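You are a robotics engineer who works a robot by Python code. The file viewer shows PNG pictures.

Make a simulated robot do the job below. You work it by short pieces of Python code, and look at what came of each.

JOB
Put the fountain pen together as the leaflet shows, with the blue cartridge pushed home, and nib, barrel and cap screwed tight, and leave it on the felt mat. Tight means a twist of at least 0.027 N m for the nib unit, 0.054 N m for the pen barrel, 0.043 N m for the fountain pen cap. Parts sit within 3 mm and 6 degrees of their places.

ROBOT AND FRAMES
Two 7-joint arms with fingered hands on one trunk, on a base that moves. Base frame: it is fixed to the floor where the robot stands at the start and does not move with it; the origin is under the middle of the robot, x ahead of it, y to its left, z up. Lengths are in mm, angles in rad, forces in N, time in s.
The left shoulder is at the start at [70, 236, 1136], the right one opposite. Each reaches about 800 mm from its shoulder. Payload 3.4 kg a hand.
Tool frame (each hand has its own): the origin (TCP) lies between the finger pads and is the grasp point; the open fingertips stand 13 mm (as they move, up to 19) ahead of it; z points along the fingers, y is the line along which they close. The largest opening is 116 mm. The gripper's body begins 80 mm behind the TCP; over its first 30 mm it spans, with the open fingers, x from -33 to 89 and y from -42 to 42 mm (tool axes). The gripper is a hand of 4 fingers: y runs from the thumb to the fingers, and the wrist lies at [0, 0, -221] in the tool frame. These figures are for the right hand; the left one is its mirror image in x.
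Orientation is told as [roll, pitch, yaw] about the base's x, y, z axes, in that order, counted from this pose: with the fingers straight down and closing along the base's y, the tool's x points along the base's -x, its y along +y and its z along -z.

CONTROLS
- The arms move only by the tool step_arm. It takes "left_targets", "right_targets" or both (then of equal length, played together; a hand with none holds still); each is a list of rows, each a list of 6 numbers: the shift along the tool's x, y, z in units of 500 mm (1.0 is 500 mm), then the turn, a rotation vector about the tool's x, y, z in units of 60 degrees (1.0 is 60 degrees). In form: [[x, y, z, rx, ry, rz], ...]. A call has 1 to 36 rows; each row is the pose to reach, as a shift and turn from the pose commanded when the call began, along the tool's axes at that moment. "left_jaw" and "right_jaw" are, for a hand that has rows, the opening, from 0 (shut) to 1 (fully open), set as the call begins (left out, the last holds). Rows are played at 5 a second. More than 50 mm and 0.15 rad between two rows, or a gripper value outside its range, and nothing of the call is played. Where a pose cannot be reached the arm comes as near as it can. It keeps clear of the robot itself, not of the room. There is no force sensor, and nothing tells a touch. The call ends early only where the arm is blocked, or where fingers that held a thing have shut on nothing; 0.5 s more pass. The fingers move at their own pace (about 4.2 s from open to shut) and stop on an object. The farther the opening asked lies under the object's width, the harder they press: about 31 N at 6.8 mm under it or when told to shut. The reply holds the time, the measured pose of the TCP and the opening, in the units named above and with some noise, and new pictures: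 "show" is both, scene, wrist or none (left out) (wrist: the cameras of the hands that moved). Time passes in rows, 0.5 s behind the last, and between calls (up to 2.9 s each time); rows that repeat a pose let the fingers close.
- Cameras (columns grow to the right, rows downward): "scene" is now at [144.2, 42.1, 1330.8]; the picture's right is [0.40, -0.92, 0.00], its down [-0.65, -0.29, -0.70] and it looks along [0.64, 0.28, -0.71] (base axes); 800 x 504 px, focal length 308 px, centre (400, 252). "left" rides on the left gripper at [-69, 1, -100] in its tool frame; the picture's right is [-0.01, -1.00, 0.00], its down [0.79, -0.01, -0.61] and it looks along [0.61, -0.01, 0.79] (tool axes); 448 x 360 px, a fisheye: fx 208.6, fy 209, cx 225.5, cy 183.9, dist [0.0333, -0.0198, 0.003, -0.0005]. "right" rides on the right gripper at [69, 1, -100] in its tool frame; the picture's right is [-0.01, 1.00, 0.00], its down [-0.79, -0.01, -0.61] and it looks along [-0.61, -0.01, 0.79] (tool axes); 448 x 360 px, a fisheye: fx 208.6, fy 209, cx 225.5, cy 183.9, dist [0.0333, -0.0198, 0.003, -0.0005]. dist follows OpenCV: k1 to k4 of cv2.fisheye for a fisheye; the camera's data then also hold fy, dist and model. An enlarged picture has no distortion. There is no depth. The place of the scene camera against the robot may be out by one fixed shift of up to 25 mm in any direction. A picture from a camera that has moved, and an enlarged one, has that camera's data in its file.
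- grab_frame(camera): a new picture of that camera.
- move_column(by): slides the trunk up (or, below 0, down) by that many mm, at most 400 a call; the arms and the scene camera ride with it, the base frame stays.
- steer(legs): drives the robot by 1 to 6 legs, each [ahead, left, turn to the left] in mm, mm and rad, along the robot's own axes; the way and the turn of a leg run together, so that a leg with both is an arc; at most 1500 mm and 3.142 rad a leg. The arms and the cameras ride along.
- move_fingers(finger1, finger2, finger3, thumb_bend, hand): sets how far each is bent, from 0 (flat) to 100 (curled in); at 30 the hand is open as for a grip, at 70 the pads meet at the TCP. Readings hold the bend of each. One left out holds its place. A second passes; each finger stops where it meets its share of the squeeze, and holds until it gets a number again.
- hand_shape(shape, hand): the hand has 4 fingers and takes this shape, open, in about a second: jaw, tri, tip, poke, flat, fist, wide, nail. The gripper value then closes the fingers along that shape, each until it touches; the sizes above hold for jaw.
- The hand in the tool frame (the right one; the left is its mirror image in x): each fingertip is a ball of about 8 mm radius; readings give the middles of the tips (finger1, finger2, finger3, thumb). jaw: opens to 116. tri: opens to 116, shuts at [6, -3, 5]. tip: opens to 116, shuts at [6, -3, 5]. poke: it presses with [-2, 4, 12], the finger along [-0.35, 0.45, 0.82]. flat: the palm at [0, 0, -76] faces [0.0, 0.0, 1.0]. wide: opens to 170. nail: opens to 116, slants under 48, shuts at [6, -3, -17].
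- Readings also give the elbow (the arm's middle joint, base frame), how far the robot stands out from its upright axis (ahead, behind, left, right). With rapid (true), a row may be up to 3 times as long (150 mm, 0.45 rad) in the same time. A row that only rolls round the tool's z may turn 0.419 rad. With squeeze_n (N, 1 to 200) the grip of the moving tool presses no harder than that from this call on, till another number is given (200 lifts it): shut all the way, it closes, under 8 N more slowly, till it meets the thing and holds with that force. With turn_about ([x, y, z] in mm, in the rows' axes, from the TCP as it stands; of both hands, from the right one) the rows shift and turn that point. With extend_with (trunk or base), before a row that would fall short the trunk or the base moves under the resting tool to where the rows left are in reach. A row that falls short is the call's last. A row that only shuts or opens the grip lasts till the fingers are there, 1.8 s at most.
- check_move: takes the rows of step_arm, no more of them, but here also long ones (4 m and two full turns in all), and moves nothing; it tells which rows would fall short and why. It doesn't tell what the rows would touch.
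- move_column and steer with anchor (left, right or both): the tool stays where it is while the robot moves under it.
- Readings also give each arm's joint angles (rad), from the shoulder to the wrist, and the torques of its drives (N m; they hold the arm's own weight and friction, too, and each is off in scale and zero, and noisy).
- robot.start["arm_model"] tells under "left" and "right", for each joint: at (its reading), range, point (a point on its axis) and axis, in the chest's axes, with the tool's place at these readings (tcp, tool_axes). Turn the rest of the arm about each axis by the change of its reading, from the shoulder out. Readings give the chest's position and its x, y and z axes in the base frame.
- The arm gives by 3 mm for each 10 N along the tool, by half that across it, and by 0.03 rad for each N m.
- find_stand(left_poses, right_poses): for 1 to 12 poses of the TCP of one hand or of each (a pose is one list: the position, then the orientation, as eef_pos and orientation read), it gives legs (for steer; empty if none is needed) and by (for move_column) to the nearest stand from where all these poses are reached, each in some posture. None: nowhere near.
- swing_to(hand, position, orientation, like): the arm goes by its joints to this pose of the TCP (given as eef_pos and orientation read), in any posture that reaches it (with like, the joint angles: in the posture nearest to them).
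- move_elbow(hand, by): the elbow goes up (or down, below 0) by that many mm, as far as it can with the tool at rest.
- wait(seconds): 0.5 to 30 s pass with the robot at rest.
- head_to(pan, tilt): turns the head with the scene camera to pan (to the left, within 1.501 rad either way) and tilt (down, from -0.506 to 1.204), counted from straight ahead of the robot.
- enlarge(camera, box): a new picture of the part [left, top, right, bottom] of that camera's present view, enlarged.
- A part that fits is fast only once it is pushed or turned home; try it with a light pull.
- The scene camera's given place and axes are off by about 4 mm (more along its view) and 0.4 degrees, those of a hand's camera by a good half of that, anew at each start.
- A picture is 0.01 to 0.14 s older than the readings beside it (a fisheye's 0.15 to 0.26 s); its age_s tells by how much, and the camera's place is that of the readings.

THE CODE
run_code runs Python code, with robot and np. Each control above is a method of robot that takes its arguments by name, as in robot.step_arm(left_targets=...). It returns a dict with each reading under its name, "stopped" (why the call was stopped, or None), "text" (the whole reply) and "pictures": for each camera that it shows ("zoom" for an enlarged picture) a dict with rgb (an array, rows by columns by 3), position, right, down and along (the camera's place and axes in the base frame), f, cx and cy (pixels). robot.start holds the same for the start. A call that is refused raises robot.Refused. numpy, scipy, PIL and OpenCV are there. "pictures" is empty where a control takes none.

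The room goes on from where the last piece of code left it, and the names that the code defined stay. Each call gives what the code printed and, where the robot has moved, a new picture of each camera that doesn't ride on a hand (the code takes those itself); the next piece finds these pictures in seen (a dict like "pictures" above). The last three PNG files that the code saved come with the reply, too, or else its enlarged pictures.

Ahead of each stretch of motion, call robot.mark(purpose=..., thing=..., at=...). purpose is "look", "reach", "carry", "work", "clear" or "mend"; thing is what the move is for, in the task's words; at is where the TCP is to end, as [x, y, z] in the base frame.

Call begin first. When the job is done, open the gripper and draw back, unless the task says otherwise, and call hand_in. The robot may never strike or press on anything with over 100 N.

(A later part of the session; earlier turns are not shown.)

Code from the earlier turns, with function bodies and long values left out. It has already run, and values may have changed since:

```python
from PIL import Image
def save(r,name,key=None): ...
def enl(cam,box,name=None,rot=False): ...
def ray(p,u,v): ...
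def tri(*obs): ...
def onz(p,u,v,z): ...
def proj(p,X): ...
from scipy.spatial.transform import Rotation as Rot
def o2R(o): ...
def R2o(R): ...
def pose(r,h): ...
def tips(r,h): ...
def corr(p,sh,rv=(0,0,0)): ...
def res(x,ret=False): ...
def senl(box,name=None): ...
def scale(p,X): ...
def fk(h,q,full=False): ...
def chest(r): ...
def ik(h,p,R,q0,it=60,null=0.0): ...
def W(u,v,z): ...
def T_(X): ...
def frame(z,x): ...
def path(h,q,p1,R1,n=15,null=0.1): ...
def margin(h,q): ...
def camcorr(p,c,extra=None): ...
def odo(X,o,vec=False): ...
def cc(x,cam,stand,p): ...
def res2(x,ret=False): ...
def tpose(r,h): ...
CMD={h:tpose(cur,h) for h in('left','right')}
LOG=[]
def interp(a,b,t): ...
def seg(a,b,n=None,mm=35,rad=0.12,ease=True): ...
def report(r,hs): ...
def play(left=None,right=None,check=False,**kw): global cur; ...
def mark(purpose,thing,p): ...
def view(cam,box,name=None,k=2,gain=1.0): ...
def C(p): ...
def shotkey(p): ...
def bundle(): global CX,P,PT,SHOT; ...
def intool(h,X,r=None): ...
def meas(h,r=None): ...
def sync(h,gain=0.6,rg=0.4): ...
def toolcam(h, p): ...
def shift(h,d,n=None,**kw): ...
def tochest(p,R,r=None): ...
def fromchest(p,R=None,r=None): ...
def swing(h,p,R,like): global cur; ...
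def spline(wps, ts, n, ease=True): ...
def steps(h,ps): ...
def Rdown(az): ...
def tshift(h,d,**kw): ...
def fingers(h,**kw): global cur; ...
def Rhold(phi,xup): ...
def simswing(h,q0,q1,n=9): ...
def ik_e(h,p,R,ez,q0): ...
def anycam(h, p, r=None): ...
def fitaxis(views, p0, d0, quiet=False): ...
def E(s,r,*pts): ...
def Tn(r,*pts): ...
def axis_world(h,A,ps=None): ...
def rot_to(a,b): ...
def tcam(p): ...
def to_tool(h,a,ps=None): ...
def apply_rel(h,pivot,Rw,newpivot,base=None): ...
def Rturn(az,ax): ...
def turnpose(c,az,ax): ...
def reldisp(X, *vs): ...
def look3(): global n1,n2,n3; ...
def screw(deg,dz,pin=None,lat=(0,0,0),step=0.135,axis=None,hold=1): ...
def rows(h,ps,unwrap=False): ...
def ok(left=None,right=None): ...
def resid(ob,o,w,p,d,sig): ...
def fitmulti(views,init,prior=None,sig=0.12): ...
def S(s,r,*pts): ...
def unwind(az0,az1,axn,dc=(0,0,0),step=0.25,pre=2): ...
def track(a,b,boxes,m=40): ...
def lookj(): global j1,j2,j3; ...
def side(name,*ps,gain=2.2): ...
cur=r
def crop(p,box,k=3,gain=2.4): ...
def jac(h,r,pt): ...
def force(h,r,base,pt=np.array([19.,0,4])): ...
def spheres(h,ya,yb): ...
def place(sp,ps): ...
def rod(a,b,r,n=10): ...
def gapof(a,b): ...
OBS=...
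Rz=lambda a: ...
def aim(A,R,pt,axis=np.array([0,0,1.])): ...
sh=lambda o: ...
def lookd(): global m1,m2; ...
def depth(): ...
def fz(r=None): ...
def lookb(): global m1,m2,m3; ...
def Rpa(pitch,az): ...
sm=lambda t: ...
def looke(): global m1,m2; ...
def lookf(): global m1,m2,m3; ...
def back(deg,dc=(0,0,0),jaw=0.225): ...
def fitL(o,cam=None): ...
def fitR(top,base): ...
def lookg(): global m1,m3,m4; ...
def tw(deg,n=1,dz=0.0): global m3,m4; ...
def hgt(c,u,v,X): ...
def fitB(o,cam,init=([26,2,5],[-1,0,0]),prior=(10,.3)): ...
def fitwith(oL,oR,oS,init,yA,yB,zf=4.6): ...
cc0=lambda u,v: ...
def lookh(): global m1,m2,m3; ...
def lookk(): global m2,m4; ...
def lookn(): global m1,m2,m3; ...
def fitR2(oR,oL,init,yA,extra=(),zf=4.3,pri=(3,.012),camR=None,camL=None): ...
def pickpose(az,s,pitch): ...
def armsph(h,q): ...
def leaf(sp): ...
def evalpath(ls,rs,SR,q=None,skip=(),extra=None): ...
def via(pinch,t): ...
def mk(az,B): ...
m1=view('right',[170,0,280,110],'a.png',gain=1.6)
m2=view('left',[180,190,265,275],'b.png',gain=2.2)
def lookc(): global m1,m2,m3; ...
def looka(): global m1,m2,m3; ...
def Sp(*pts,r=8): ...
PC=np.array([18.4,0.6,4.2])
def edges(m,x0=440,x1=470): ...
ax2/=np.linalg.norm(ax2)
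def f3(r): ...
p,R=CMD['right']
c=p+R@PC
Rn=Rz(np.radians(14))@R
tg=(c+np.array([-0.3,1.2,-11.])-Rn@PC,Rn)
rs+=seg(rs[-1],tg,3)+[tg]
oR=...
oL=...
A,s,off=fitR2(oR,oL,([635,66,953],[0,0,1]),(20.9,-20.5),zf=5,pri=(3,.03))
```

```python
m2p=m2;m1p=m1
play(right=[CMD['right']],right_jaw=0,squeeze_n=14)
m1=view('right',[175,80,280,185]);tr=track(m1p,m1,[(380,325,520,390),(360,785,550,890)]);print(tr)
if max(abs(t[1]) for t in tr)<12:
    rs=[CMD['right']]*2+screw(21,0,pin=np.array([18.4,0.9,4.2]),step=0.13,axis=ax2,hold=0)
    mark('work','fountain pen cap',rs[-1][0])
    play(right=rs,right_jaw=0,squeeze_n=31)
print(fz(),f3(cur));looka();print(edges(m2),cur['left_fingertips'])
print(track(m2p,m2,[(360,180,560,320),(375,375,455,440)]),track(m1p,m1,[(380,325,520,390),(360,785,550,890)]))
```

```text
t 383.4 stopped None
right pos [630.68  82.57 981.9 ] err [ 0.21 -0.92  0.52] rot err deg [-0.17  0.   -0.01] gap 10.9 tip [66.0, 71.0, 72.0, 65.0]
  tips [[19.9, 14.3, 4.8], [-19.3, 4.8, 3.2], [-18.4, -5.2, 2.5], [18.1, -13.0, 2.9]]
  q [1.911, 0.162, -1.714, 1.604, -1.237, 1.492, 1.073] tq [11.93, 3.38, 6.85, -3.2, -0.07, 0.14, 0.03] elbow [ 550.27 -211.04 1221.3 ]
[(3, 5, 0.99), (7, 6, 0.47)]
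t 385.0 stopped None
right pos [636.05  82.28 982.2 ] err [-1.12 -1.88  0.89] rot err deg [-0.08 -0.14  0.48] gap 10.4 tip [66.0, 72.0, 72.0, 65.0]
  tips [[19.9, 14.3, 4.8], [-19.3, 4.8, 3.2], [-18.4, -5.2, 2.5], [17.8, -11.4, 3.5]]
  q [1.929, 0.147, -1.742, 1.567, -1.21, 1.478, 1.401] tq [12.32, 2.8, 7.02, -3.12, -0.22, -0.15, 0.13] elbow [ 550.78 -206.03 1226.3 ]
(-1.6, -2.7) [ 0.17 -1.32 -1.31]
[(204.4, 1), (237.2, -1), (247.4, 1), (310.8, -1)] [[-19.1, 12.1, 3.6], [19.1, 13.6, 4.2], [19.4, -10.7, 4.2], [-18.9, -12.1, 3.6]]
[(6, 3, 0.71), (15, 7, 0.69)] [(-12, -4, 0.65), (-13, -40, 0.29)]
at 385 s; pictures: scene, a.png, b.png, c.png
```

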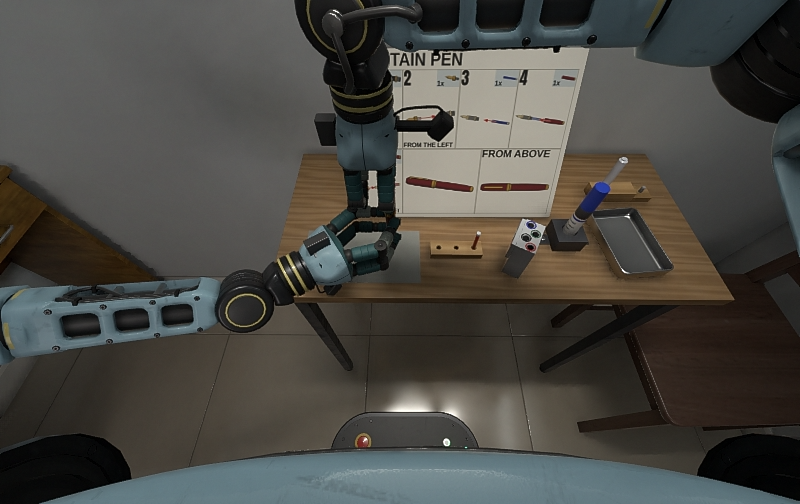

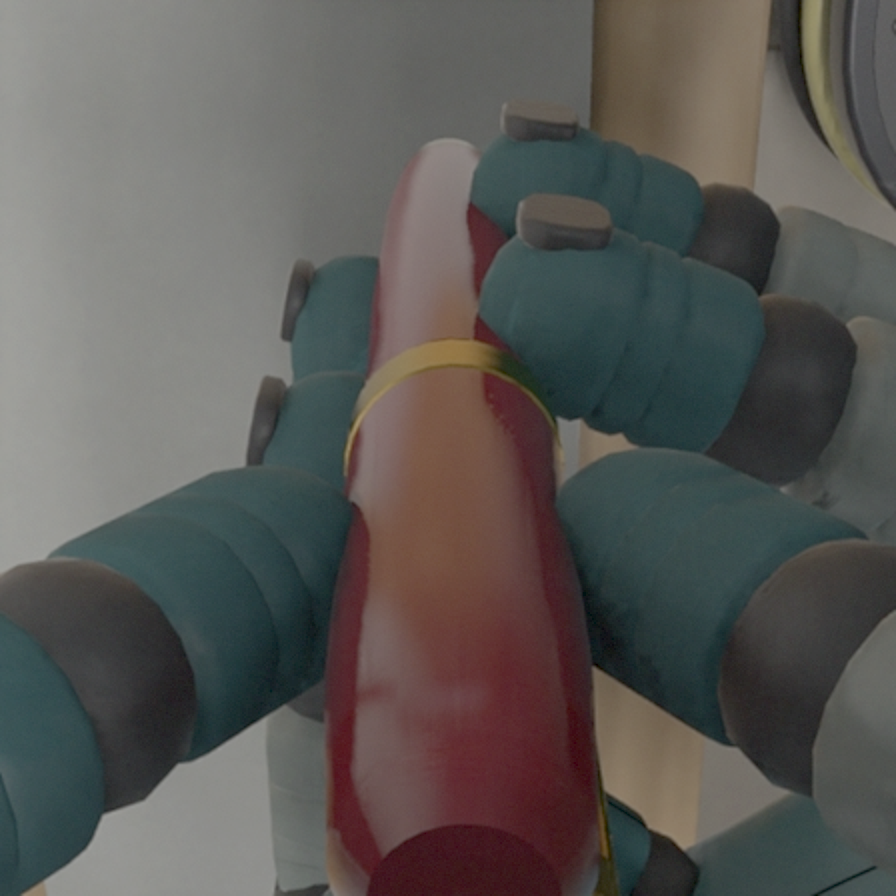

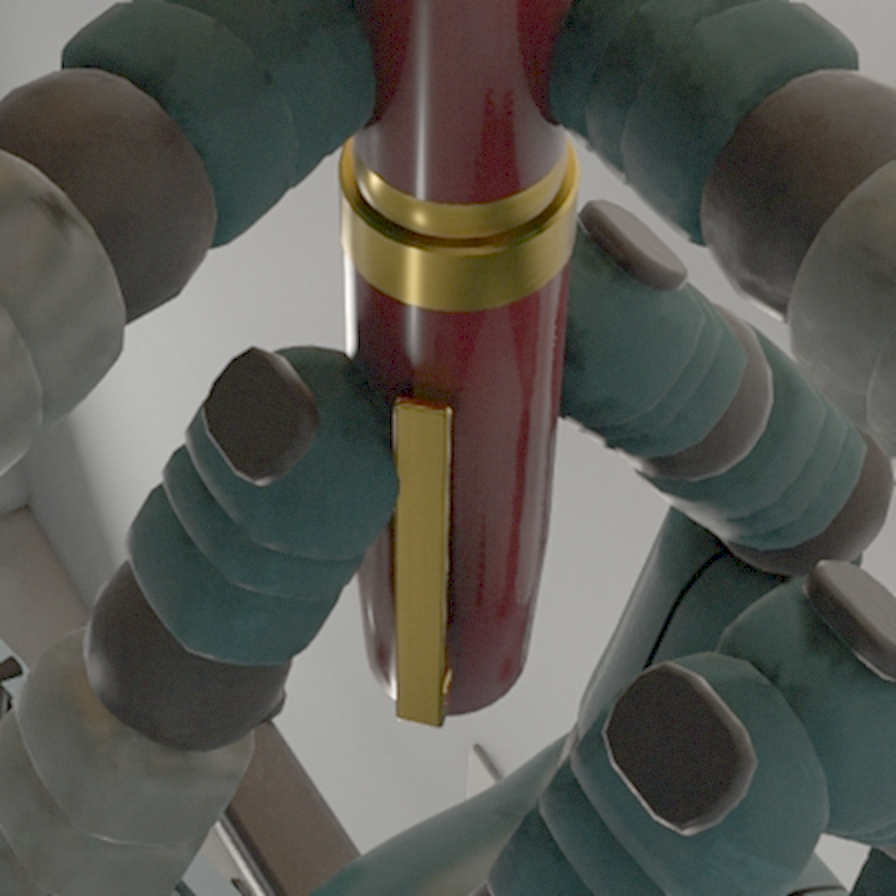

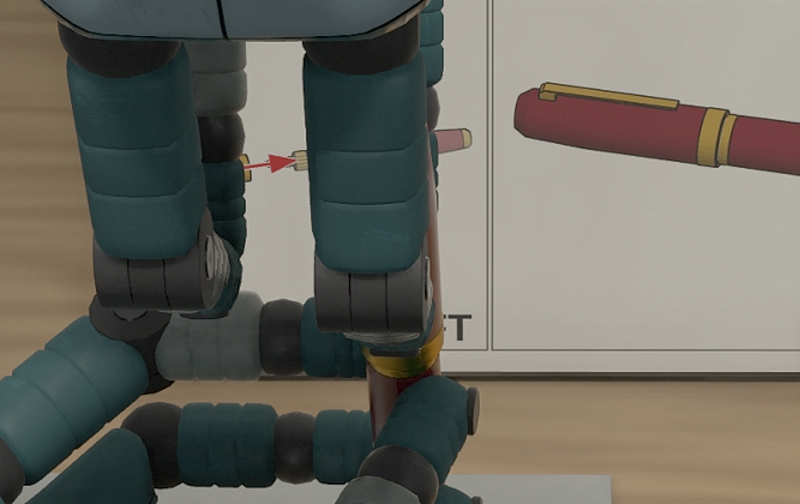

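```python
oL=E(-3,8.5,(340,175),(580,175),(459,247.4))+E(-9,8.5,(459,310.8))+E(0,7.5,(459,204.4))+[('a',452,600)]
PL2=(np.array([25.6,0.9,4.2]),np.array([-1,-0.012,0.]));PL2=(PL2[0],PL2[1]/np.linalg.norm(PL2[1]))
SLf=np.r_[spheres('left',12,12),rod(PL2[0]-57*PL2[1],PL2[0]+74*PL2[1],8.5,18)]
RL=Rdown(-88);mid=(PL2[0]+7.5*PL2[1],PL2[1])
LAY=(np.array([668,126,792.5])-RL@mid[0],RL);print(LAY[0])
a=CMD['right'];up=(a[0]+[0.8,0,62],a[1])
REST=(np.array([585,-120,1040.]),Rpa(25,-115))
rs=[a]*2+spline([a,up,REST],[0,0.36,1],20)
la=CMD['left'];LPRE=(LAY[0]+[0,0,6],RL)
ls=[la]*11+spline([la,(np.array([652,105,885.]),interp(la,LAY,0.55)[1]),(LAY[0]+[0,-2,32],interp(la,LAY,0.95)[1]),LPRE],[0,0.45,0.8,1],24)+[LPRE]
rs+=rs[-1:]*(len(ls)-len(rs))
print(len(ls),steps('left',ls),steps('right',rs))
ql=np.array(cur['left_joint angles']);qr=np.array(cur['right_joint angles']);SRo=spheres('right',26,26)
for i,(l,r_) in enumerate(zip(ls,rs)):
    ql,e1=ik('left',*tochest(*l),ql);qr,e2=ik('right',*tochest(*r_),qr);A_=place(SLf,l);B_=place(SRo,r_)
    print(i,round(e1,3),ql,round(e2,3),qr if i<23 else '','LR',round(gapof(A_,B_)),'tab',round((A_[:,2]-A_[:,3]).min()-782),'leaf',round(leaf(A_)),'obs',round(min(min(gapof(OBS[k],A_),gapof(OBS[k],B_)) for k in('red','stand','marker'))))
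print(ok(left=ls[:-1]+[LAY],right=rs))
```

```text
[668.18 144.12 796.7 ]
36 (np.float64(9.5), 0.096) (np.float64(26.7), 0.076)
0 0.0 [ 0.99  1.11 -1.76  2.22  1.57  0.45 -2.15] 0.0 [ 1.92  0.14 -1.74  1.55 -1.21  1.48  1.4 ] LR 7 tab 49 leaf 138 obs 151
1 0.0 [ 0.99  1.11 -1.76  2.22  1.57  0.45 -2.15] 0.0 [ 1.92  0.14 -1.74  1.55 -1.21  1.48  1.4 ] LR 7 tab 49 leaf 138 obs 151
2 0.0 [ 0.99  1.11 -1.76  2.22  1.57  0.45 -2.15] 0.0 [ 1.94  0.14 -1.73  1.53 -1.19  1.5   1.39] LR 8 tab 49 leaf 138 obs 151
3 0.0 [ 0.99  1.11 -1.76  2.22  1.57  0.45 -2.15] 0.0 [ 1.96  0.14 -1.71  1.52 -1.18  1.52  1.38] LR 8 tab 49 leaf 138 obs 151
4 0.0 [ 0.99  1.11 -1.76  2.22  1.57  0.45 -2.15] 0.0 [ 1.97  0.14 -1.7   1.51 -1.16  1.55  1.37] LR 8 tab 49 leaf 138 obs 151
5 0.0 [ 0.99  1.11 -1.76  2.22  1.57  0.45 -2.15] 0.0 [ 1.99  0.13 -1.69  1.49 -1.15  1.57  1.37] LR 11 tab 49 leaf 138 obs 151
6 0.0 [ 0.99  1.11 -1.76  2.22  1.57  0.45 -2.15] 0.0 [ 2.    0.13 -1.68  1.48 -1.14  1.58  1.36] LR 16 tab 49 leaf 138 obs 151
7 0.0 [ 0.99  1.11 -1.76  2.22  1.57  0.45 -2.15] 0.0 [ 2.01  0.13 -1.67  1.47 -1.13  1.59  1.36] LR 20 tab 49 leaf 138 obs 151
8 0.0 [ 0.99  1.11 -1.76  2.22  1.57  0.45 -2.15] 0.0 [ 2.01  0.13 -1.67  1.47 -1.13  1.6   1.36] LR 22 tab 49 leaf 138 obs 151
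9 0.0 [ 0.99  1.11 -1.76  2.22  1.57  0.45 -2.15] 0.0 [ 2.01  0.13 -1.67  1.47 -1.13  1.6   1.36] LR 22 tab 49 leaf 138 obs 151
10 0.0 [ 0.99  1.11 -1.76  2.22  1.57  0.45 -2.15] 0.0 [ 2.01  0.16 -1.66  1.5  -1.13  1.59  1.37] LR 21 tab 49 leaf 138 obs 151
11 0.0 [ 1.03  1.14 -1.75  2.25  1.66  0.34 -2.22] 0.0 [ 2.01  0.2  -1.66  1.55 -1.13  1.57  1.39] LR 21 tab 55 leaf 136 obs 157
12 0.0 [ 1.09  1.16 -1.75  2.27  1.82  0.24 -2.36] 0.0 [ 2.02  0.26 -1.66  1.61 -1.14  1.55  1.42] LR 24 tab 61 leaf 133 obs 161
13 0.0 [ 1.23  1.17 -1.84  2.28  2.08  0.18 -2.57] 0.0 [ 2.02  0.33 -1.66  1.69 -1.14  1.52  1.45] LR 28 tab 68 leaf 131 obs 165
14 0.0 [ 1.46  1.15 -2.03  2.28  2.34  0.15 -2.76] 0.0 [ 2.02  0.41 -1.66  1.77 -1.15  1.49  1.48] LR 32 tab 74 leaf 128 obs 168
15 0.0 [ 1.7   1.09 -2.23  2.28  2.51  0.14 -2.85] 0.0 [ 2.03  0.51 -1.65  1.86 -1.16  1.46  1.51] LR 41 tab 74 leaf 125 obs 171
16 0.0 [ 1.89  1.02 -2.39  2.27  2.63  0.13 -2.88] 0.0 [ 2.03  0.61 -1.65  1.95 -1.17  1.43  1.54] LR 55 tab 71 leaf 122 obs 170
17 0.0 [ 2.03  0.93 -2.5   2.26  2.7   0.11 -2.88] 0.0 [ 2.03  0.73 -1.65  2.04 -1.18  1.4   1.56] LR 74 tab 69 leaf 119 obs 170
18 0.02 [ 2.13  0.84 -2.57  2.25  2.79  0.08 -2.89] 0.0 [ 2.03  0.86 -1.65  2.13 -1.19  1.37  1.57] LR 96 tab 66 leaf 115 obs 161
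19 0.129 [ 2.21  0.74 -2.57  2.23  2.86  0.04 -2.9 ] 0.0 [ 2.03  1.   -1.64  2.22 -1.19  1.35  1.56] LR 121 tab 64 leaf 112 obs 150
20 0.213 [ 2.28  0.65 -2.57  2.21  2.86  0.   -2.83] 0.0 [ 2.03  1.15 -1.64  2.29 -1.2   1.33  1.54] LR 148 tab 62 leaf 108 obs 142
21 0.261 [ 2.32  0.57 -2.57  2.19  2.71 -0.04 -2.63] 0.0 [ 2.03  1.32 -1.64  2.35 -1.19  1.32  1.5 ] LR 177 tab 60 leaf 104 obs 136
22 0.199 [ 2.31  0.54 -2.57  2.14  2.27 -0.14 -2.18] 0.0 [ 2.03  1.32 -1.64  2.35 -1.19  1.32  1.5 ] LR 185 tab 57 leaf 99 obs 136
23 0.002 [ 2.23  0.58 -2.57  2.09  2.   -0.31 -1.97] 0.0  LR 194 tab 54 leaf 93 obs 136
24 0.0 [ 2.22  0.53 -2.54  2.04  2.03 -0.41 -1.99] 0.0  LR 205 tab 51 leaf 87 obs 135
25 0.0 [ 2.2   0.48 -2.53  1.99  2.05 -0.5  -2.01] 0.0  LR 217 tab 48 leaf 81 obs 134
26 0.0 [ 2.18  0.43 -2.52  1.94  2.07 -0.57 -2.02] 0.0  LR 219 tab 44 leaf 75 obs 134
27 0.0 [ 2.16  0.38 -2.51  1.89  2.08 -0.64 -2.04] 0.0  LR 217 tab 40 leaf 70 obs 135
28 0.0 [ 2.14  0.33 -2.51  1.85  2.09 -0.68 -2.05] 0.0  LR 213 tab 36 leaf 66 obs 136
29 0.0 [ 2.12  0.3  -2.51  1.82  2.09 -0.71 -2.05] 0.0  LR 210 tab 31 leaf 63 obs 136
30 0.0 [ 2.1   0.28 -2.51  1.8   2.09 -0.72 -2.05] 0.0  LR 207 tab 26 leaf 61 obs 136
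31 0.0 [ 2.09  0.26 -2.52  1.78  2.09 -0.74 -2.05] 0.0  LR 203 tab 21 leaf 59 obs 136
32 0.0 [ 2.07  0.24 -2.52  1.76  2.09 -0.74 -2.05] 0.0  LR 201 tab 16 leaf 57 obs 136
33 0.0 [ 2.06  0.22 -2.52  1.75  2.08 -0.75 -2.05] 0.0  LR 199 tab 11 leaf 56 obs 136
34 0.0 [ 2.05  0.21 -2.53  1.74  2.08 -0.74 -2.05] 0.0  LR 199 tab 6 leaf 54 obs 136
35 0.0 [ 2.05  0.21 -2.53  1.74  2.08 -0.74 -2.05] 0.0  LR 199 tab 6 leaf 54 obs 136
True
at 385 s; pictures: scene
```

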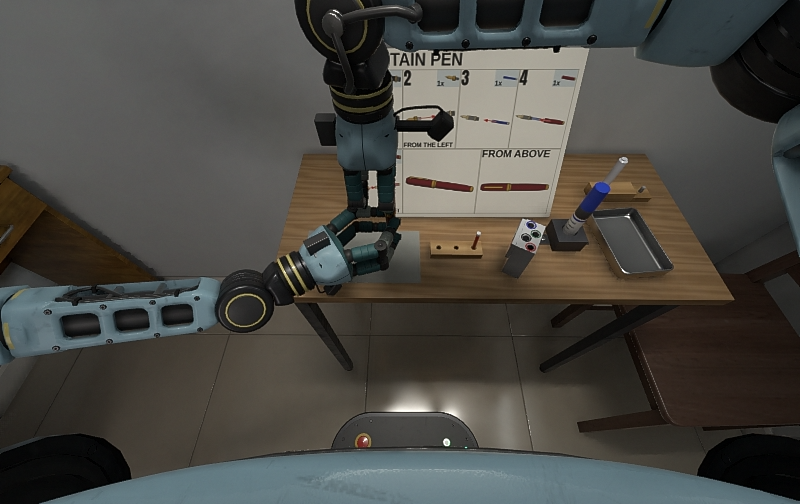

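```python
def Rl(pitch,phi): # pitch 0: hand level, 90: fingers down
    return Rhold(phi,1)@Rot.from_rotvec([0,-np.radians(pitch),0]).as_matrix()
print(Rl(90,88).round(2),RL.round(2))
d0=Rot.from_matrix(la[1]@Rl(0,57).T).as_rotvec()
def lpath(ty,tp0,N=26,phi1=88):
    o=[]
    for i in range(1,N+1):
        t=i/N;a_=min(1,t/ty);a_=0.4*a_+0.6*sm(a_);b_=np.clip((t-tp0)/(0.88-tp0),0,1);b_=0.45*b_+0.55*sm(b_)
        R=Rot.from_rotvec(d0*(1-a_)).as_matrix()@Rl(90*b_,57+(phi1-57)*a_)
        th=sm(min(1,t/0.85));tz=0.3*t+0.7*sm(t**1.35)
        o.append((la[0]+(LPRE[0]-la[0])*np.array([th,th,tz]),R))
    return o
for ty,tp0 in[(0.3,0.0),(0.3,0.1),(0.4,0.1),(0.35,0.18)]:
    ql=np.array(cur['left_joint angles']);j6=[];dq=0
    for l in lpath(ty,tp0):
        q1,e1=ik('left',*tochest(*l),ql);dq=max(dq,abs(q1-ql).max());ql=q1;j6.append(ql[5])
    print(ty,tp0,round(min(j6),2),round(dq,2),ql,fromchest(fk('left',ql,True)[2][3]))
```

```text
[[ 0.03 -1.    0.  ]
 [-1.   -0.03 -0.  ]
 [ 0.    0.   -1.  ]] [[ 0.03 -1.    0.  ]
 [-1.   -0.03  0.  ]
 [ 0.   -0.   -1.  ]]
0.3 0.0 0.28 0.34 [ 2.07  0.18 -2.57  1.74 -1.    0.71  1.06] [ 539.42  310.62 1244.74]
0.3 0.1 0.43 0.25 [ 2.07  0.18 -2.57  1.74 -1.    0.71  1.06] [ 539.42  310.62 1244.74]
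0.4 0.1 0.39 0.21 [ 2.07  0.18 -2.57  1.74 -1.    0.71  1.06] [ 539.42  310.62 1244.74]
0.35 0.18 0.44 0.21 [ 2.07  0.18 -2.57  1.74 -1.    0.71  1.06] [ 539.42  310.62 1244.74]
at 385 s; pictures: none, as the robot has not moved
```

```python
REST=(np.array([590,-105,1042.]),Rpa(20,-110))
rs=[a]*2+spline([a,up,REST],[0,0.33,1],18)
ls=[la]*9+lpath(0.4,0.1)+[LPRE];rs+=rs[-1:]*(len(ls)-len(rs))
print(len(ls),steps('left',ls),steps('right',rs))
print([round(gapof(place(SLf,l),place(SRo,r_))) for l,r_ in zip(ls,rs)])
print([round((lambda A_:(A_[:,2]-A_[:,3]).min()-782)(place(SLf,l))) for l in ls])
assert ok(left=ls[:-1]+[LAY],right=rs)
mark('carry','fountain pen',LAY[0])
play(left=ls,right=rs,right_jaw=0.31,squeeze_n=25)
m2=view('left',[130,40,330,290],'a.png',gain=1.8)
m3=view('scene',[295,215,425,295],'b.png',gain=1.6)
```

```text
36 (np.float64(7.4), 0.098) (np.float64(26.5), 0.065)
[7, 7, 8, 8, 10, 15, 20, 22, 22, 23, 26, 25, 27, 34, 46, 63, 83, 106, 132, 160, 165, 171, 178, 187, 196, 206, 216, 218, 212, 203, 194, 184, 184, 185, 185, 185]
[49, 49, 49, 49, 49, 49, 49, 49, 49, 47, 44, 44, 47, 52, 56, 61, 63, 60, 57, 54, 51, 48, 45, 43, 40, 37, 35, 32, 29, 27, 24, 20, 15, 10, 6, 6]
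t 393.9 stopped None
left pos [666.34 145.26 804.  ] err [-1.84  1.14  1.3 ] rot err deg [ 0.28  0.07 -0.02] gap 12.1 jaw [68.0, 67.0, 68.0, 66.0]
  tips [[-19.1, 12.1, 3.6], [19.1, 13.6, 4.2], [19.4, -10.7, 4.2], [-18.9, -12.1, 3.6]]
  q [2.049, 0.23, -2.517, 1.761, -1.098, 0.752, 1.121] tq [15.68, 1.27, 4.95, -1.69, -0.11, 0.04, -0.07] elbow [ 540.57  322.24 1241.1 ]
right pos [ 588.6  -107.33 1041.8 ] err [-1.4  -2.33 -0.2 ] rot err deg [-0.06 -0.49  0.2 ] gap 35.8 tip [58.0, 58.0, 57.0, 58.0]
  tips [[19.0, 26.6, 4.6], [-19.0, 25.6, 5.2], [-18.9, -25.4, 4.7], [19.2, -25.7, 5.2]]
  q [2.047, 1.18, -1.641, 2.29, -1.166, 1.377, 1.48] tq [7.09, -1.31, 5.94, -2.96, -0.1, -0.27, 0.07] elbow [ 409.49 -438.15 1193.  ]
at 394 s; pictures: scene, a.png, b.png
```

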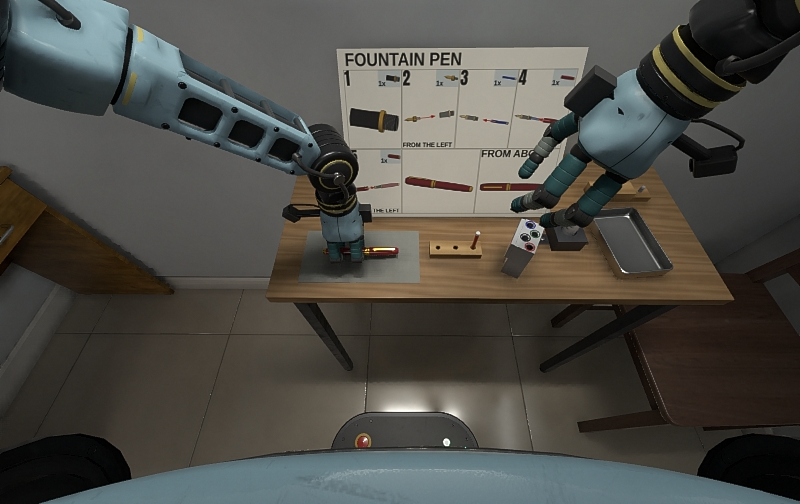

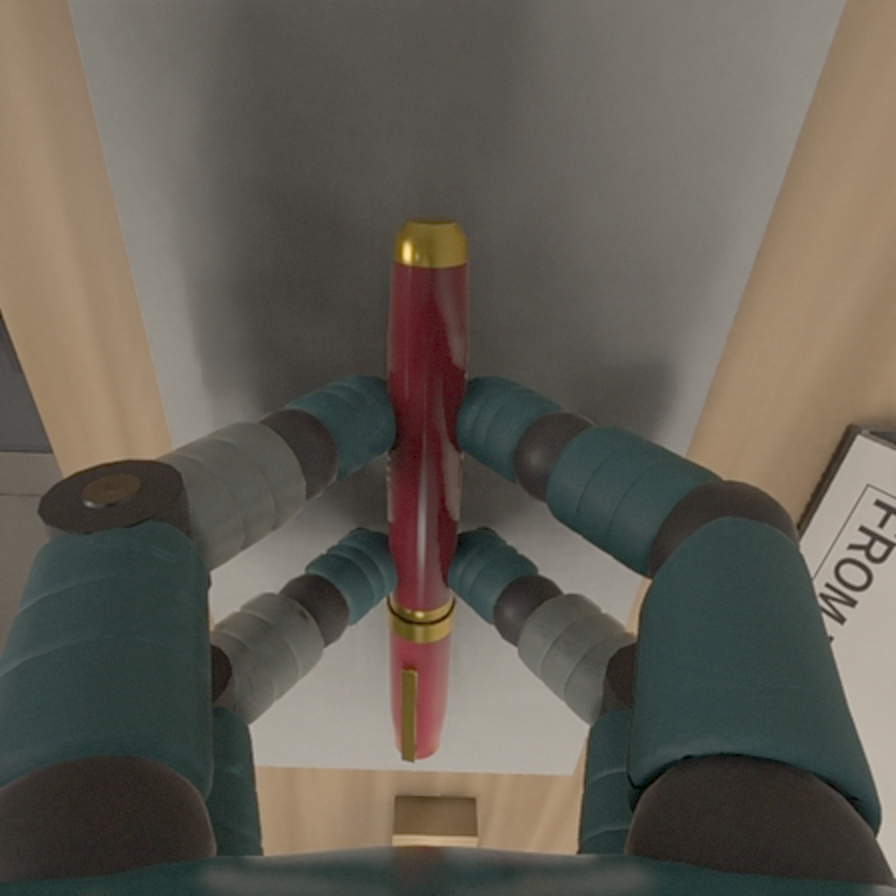

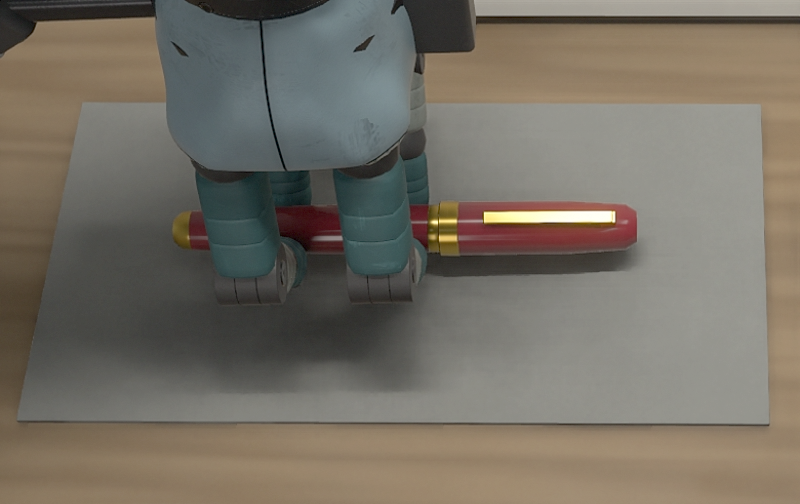

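```python
t0=np.array(cur['left_joint torques'])
ls=shift('left',[0,0,-8],3)
mark('carry','fountain pen',ls[-1][0])
m2p=m2;m3p=m3
play(left=ls);print(np.array(cur['left_joint torques'])-t0,meas('left')[0])
m2=view('left',[130,40,330,290],'a.png',gain=1.8)
m3=view('scene',[295,215,425,295],'b.png',gain=1.6)
print(track(m3p,m3,[(420,190,650,265),(165,200,200,260)],m=25))
```

```text
t 394.9 stopped None
left pos [667.26 146.18 795.4 ] err [-0.92  2.06  0.7 ] rot err deg [ 0.28  0.07 -0.02] gap 12.1 jaw [68.0, 67.0, 68.0, 66.0]
  tips [[-19.1, 12.1, 3.6], [19.1, 13.6, 4.2], [19.4, -10.7, 4.2], [-18.9, -12.1, 3.6]]
  q [1.983, 0.283, -2.459, 1.752, -1.201, 0.799, 1.166] tq [15.5, 1.04, 5.16, -1.29, -0.16, 0.05, -0.02] elbow [ 542.06  333.39 1219.4 ]
[-0.18 -0.23  0.21  0.4  -0.05  0.01  0.05] [667.27 145.03 795.18]
[(0, 16, 0.98), (3, 16, 1.0)]
at 395 s; pictures: scene, a.png, b.png
```

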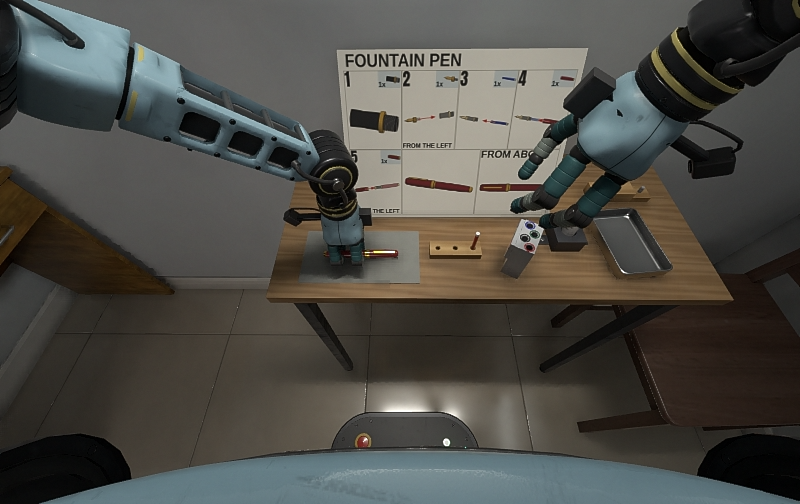

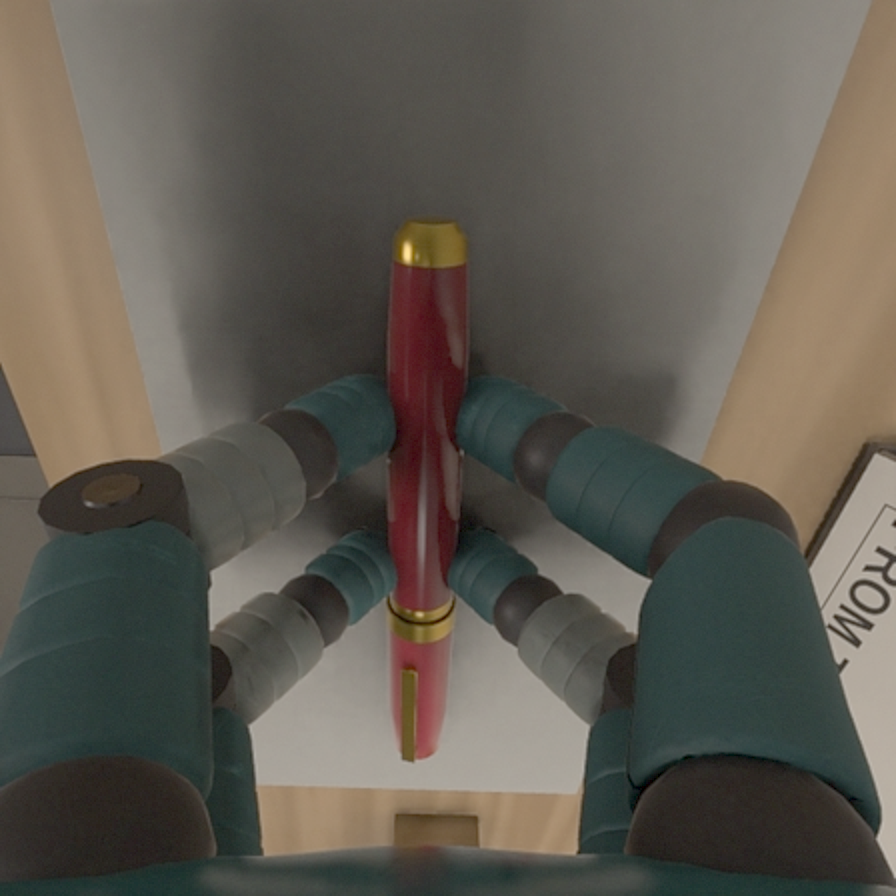

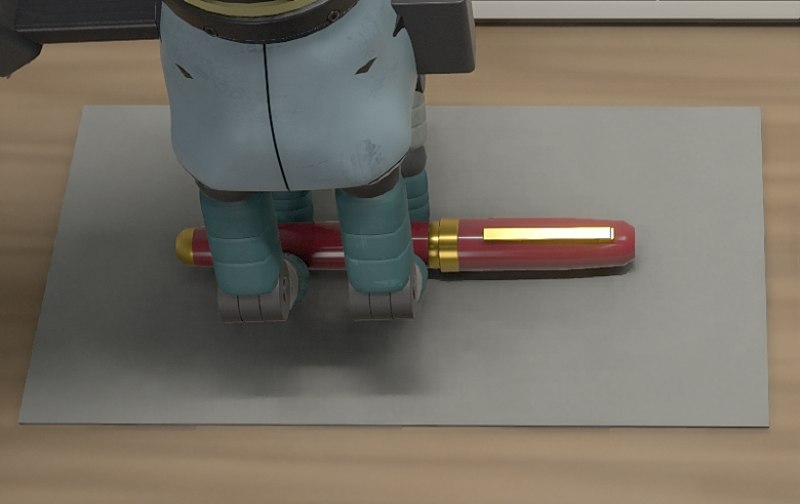

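```python
ls=shift('left',[0,0,-2.2],2)
mark('carry','fountain pen',ls[-1][0])
m2p=m2;m3p=m3
play(left=ls);print(np.array(cur['left_joint torques'])-t0,meas('left')[0])
m2=view('left',[130,40,330,290],'a.png',gain=1.8)
m3=view('scene',[295,215,425,295],'b.png',gain=1.6)
print(track(m3p,m3,[(420,205,650,275),(165,215,200,275)],m=25))
```

```text
t 395.6 stopped None
left pos [667.68 145.78 795.1 ] err [-0.49  1.66  2.6 ] rot err deg [ 0.17 -0.05 -0.02] gap 12.1 jaw [68.0, 67.0, 68.0, 66.0]
  tips [[-19.1, 12.1, 3.6], [19.1, 13.6, 4.2], [19.4, -10.7, 4.2], [-18.9, -12.1, 3.6]]
  q [1.96, 0.311, -2.424, 1.751, -1.241, 0.829, 1.18] tq [12.95, 0.67, 4.23, -1.13, -0.21, -0.05, 0.0] elbow [ 546.84  343.69 1215.4 ]
[-2.73 -0.6  -0.72  0.56 -0.1  -0.09  0.07] [668.28 144.84 794.45]
[(2, -4, 0.99), (2, -4, 1.0)]
at 396 s; pictures: scene, a.png, b.png
```

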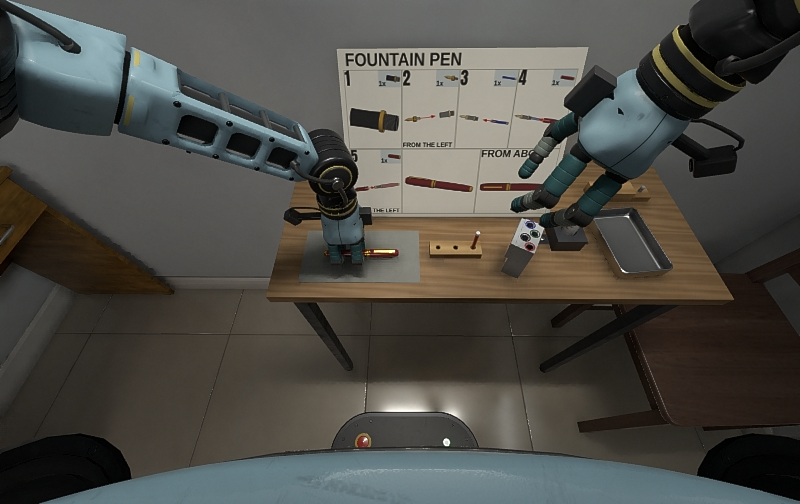

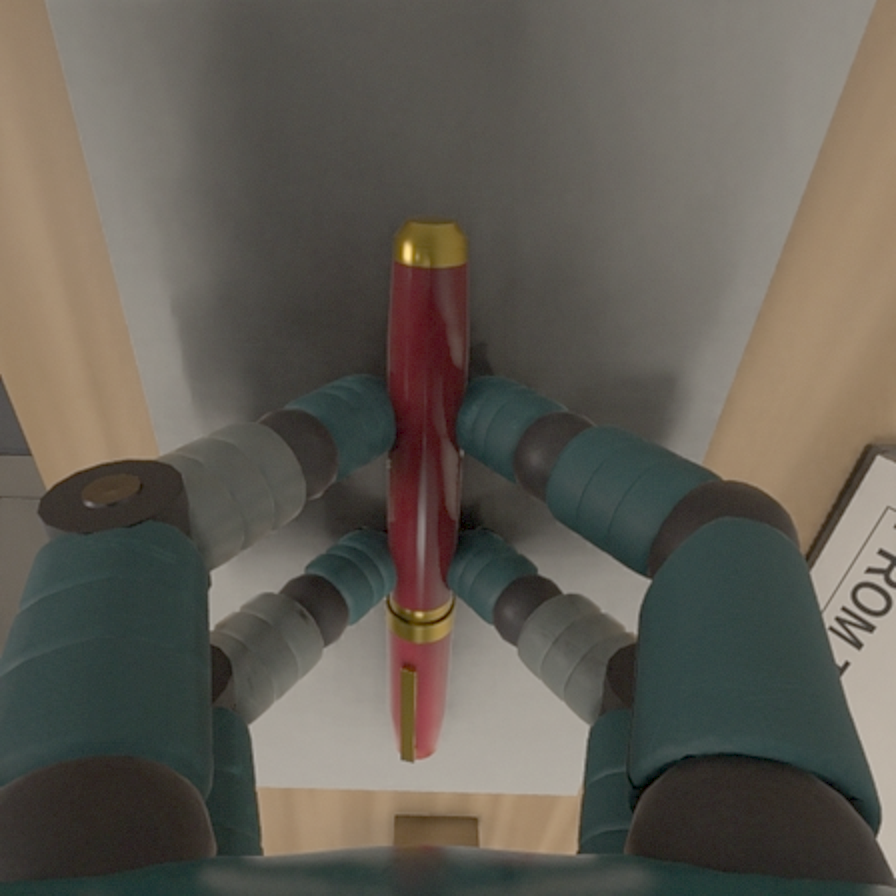

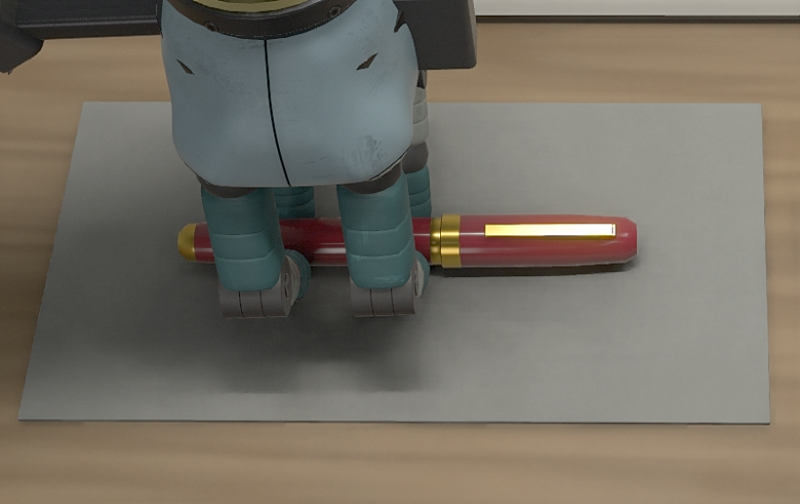

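```python
p,R=CMD['left'];b=(p+[0,0,2.5],R)
END=(np.array([615,185,925.]),R)
ls=[(p+[0,0,1],R),(p+[0,0,2],R),b,b]+spline([b,(p+[0,0,40],R),END],[0,0.42,1],12)
mark('clear','fountain pen',END[0])
assert ok(left=ls)
play(left=ls,left_jaw=0.3)
m3=view('scene',[295,215,425,295],'a.png',gain=1.5)
m4=view('scene',[335,40,595,225],'b.png',gain=1.3)
m5=view('scene',[410,150,690,295],'c.png',gain=1.4)
```

```text
t 400.8 stopped None
left pos [614.92 186.37 926.9 ] err [-0.08  1.37  1.9 ] rot err deg [ 0.17 -0.05 -0.02] gap 34.7 jaw [58.0, 58.0, 58.0, 58.0]
  tips [[-19.8, 26.1, 5.2], [18.4, 25.7, 5.1], [19.1, -26.4, 4.5], [-19.3, -25.5, 5.7]]
  q [2.169, 0.733, -2.169, 2.114, -1.274, 1.216, 1.227] tq [12.15, -1.04, 7.03, -1.57, -0.06, 0.12, -0.09] elbow [ 482.35  443.71 1245.3 ]
at 401 s; pictures: scene, a.png, b.png, c.png
```

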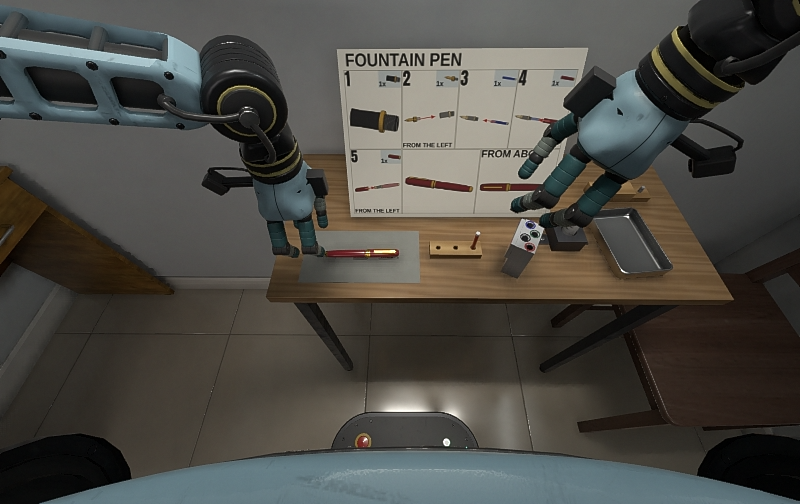

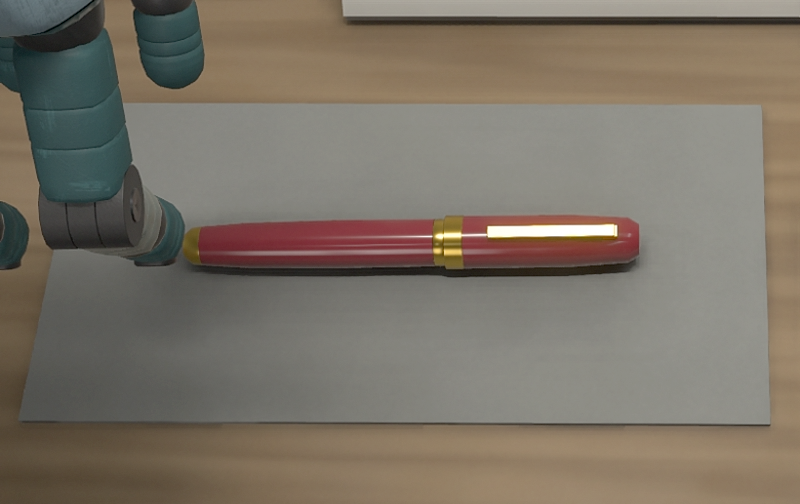

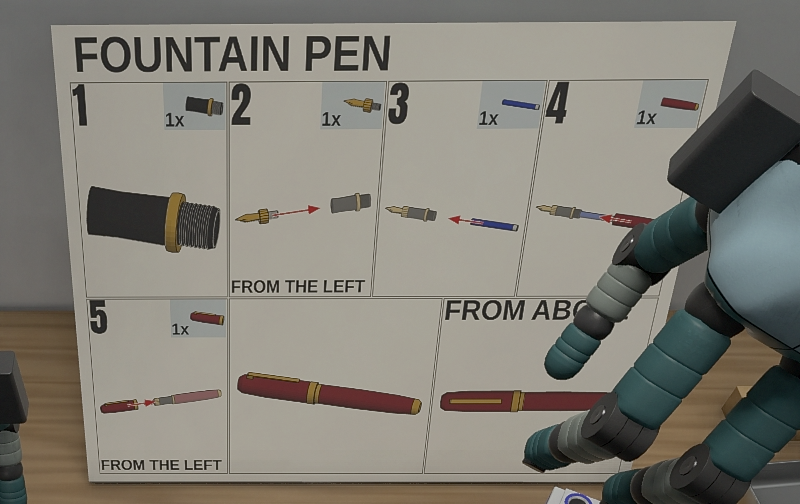

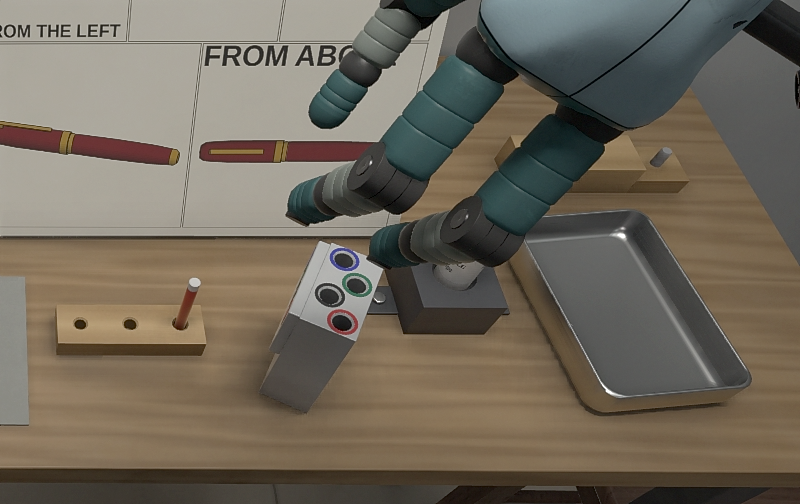

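```python
m6=view('scene',[295,215,425,295]);print(track(m3,m6,[(420,205,650,275),(190,215,260,275),(720,390,790,440)],m=20))
view('scene',[345,238,405,268],'a.png',gain=1.5)
pl=tpose(cur,'left');g=robot.grab_frame(camera='left')['pictures']['left'];c=proj(g,W(668,118,790.5));print(c)
view('left',[int(c[0]-55),int(c[1]-60),int(c[0]+55),int(c[1]+50)],'b.png',gain=1.5)
g=robot.grab_frame(camera='right')['pictures']['right'];Image.fromarray(g['rgb']).resize((896,720)).save('c.png')
```

```text
[(0, 0, 1.0), (0, 0, 1.0), (0, 0, 1.0)]
[261.69 159.73]
at 401 s; pictures: a.png, b.png, c.png
```

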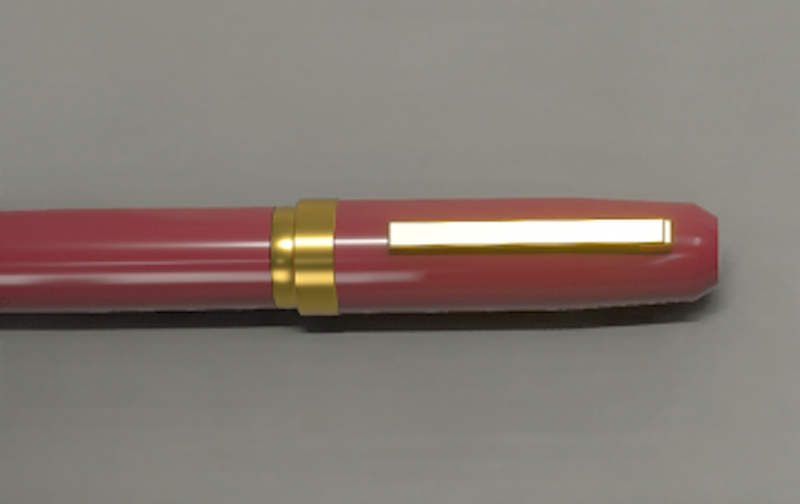

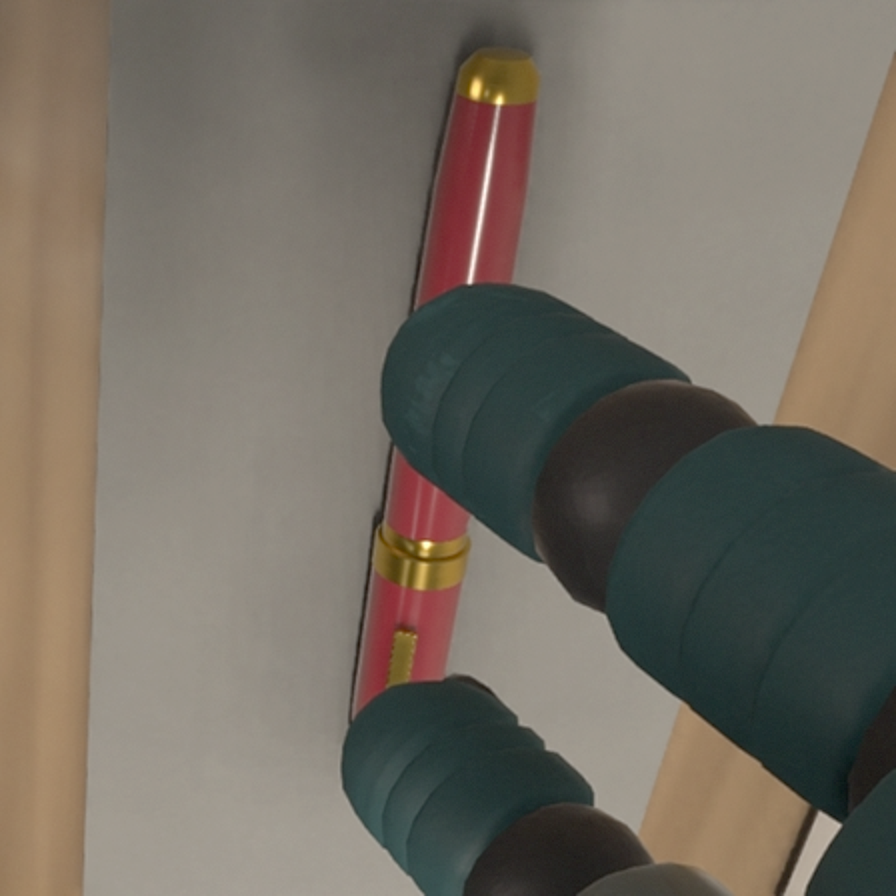

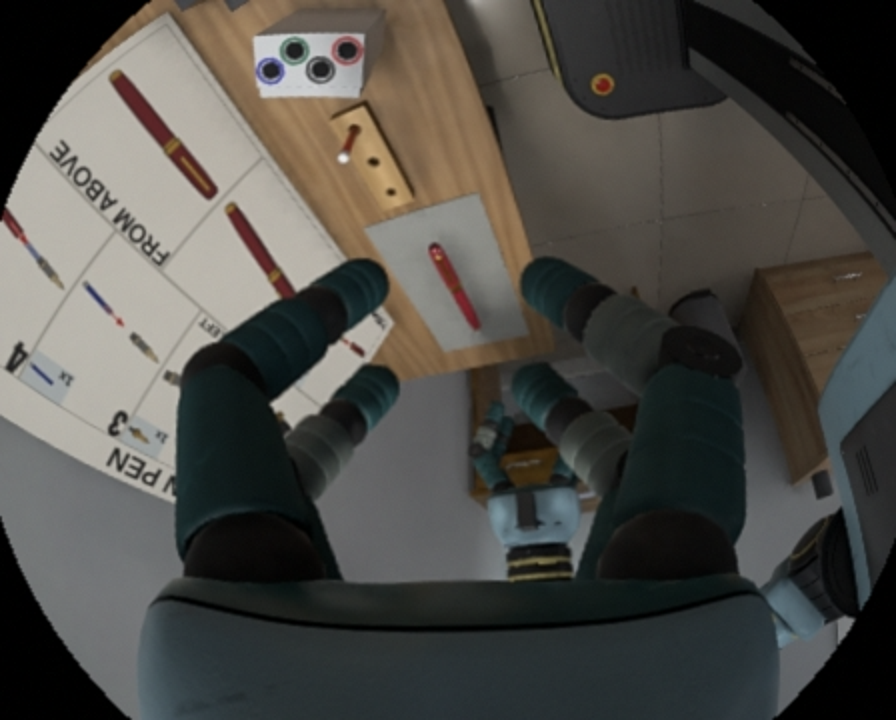

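Request:
hand_in()

```text
Handed in.
```

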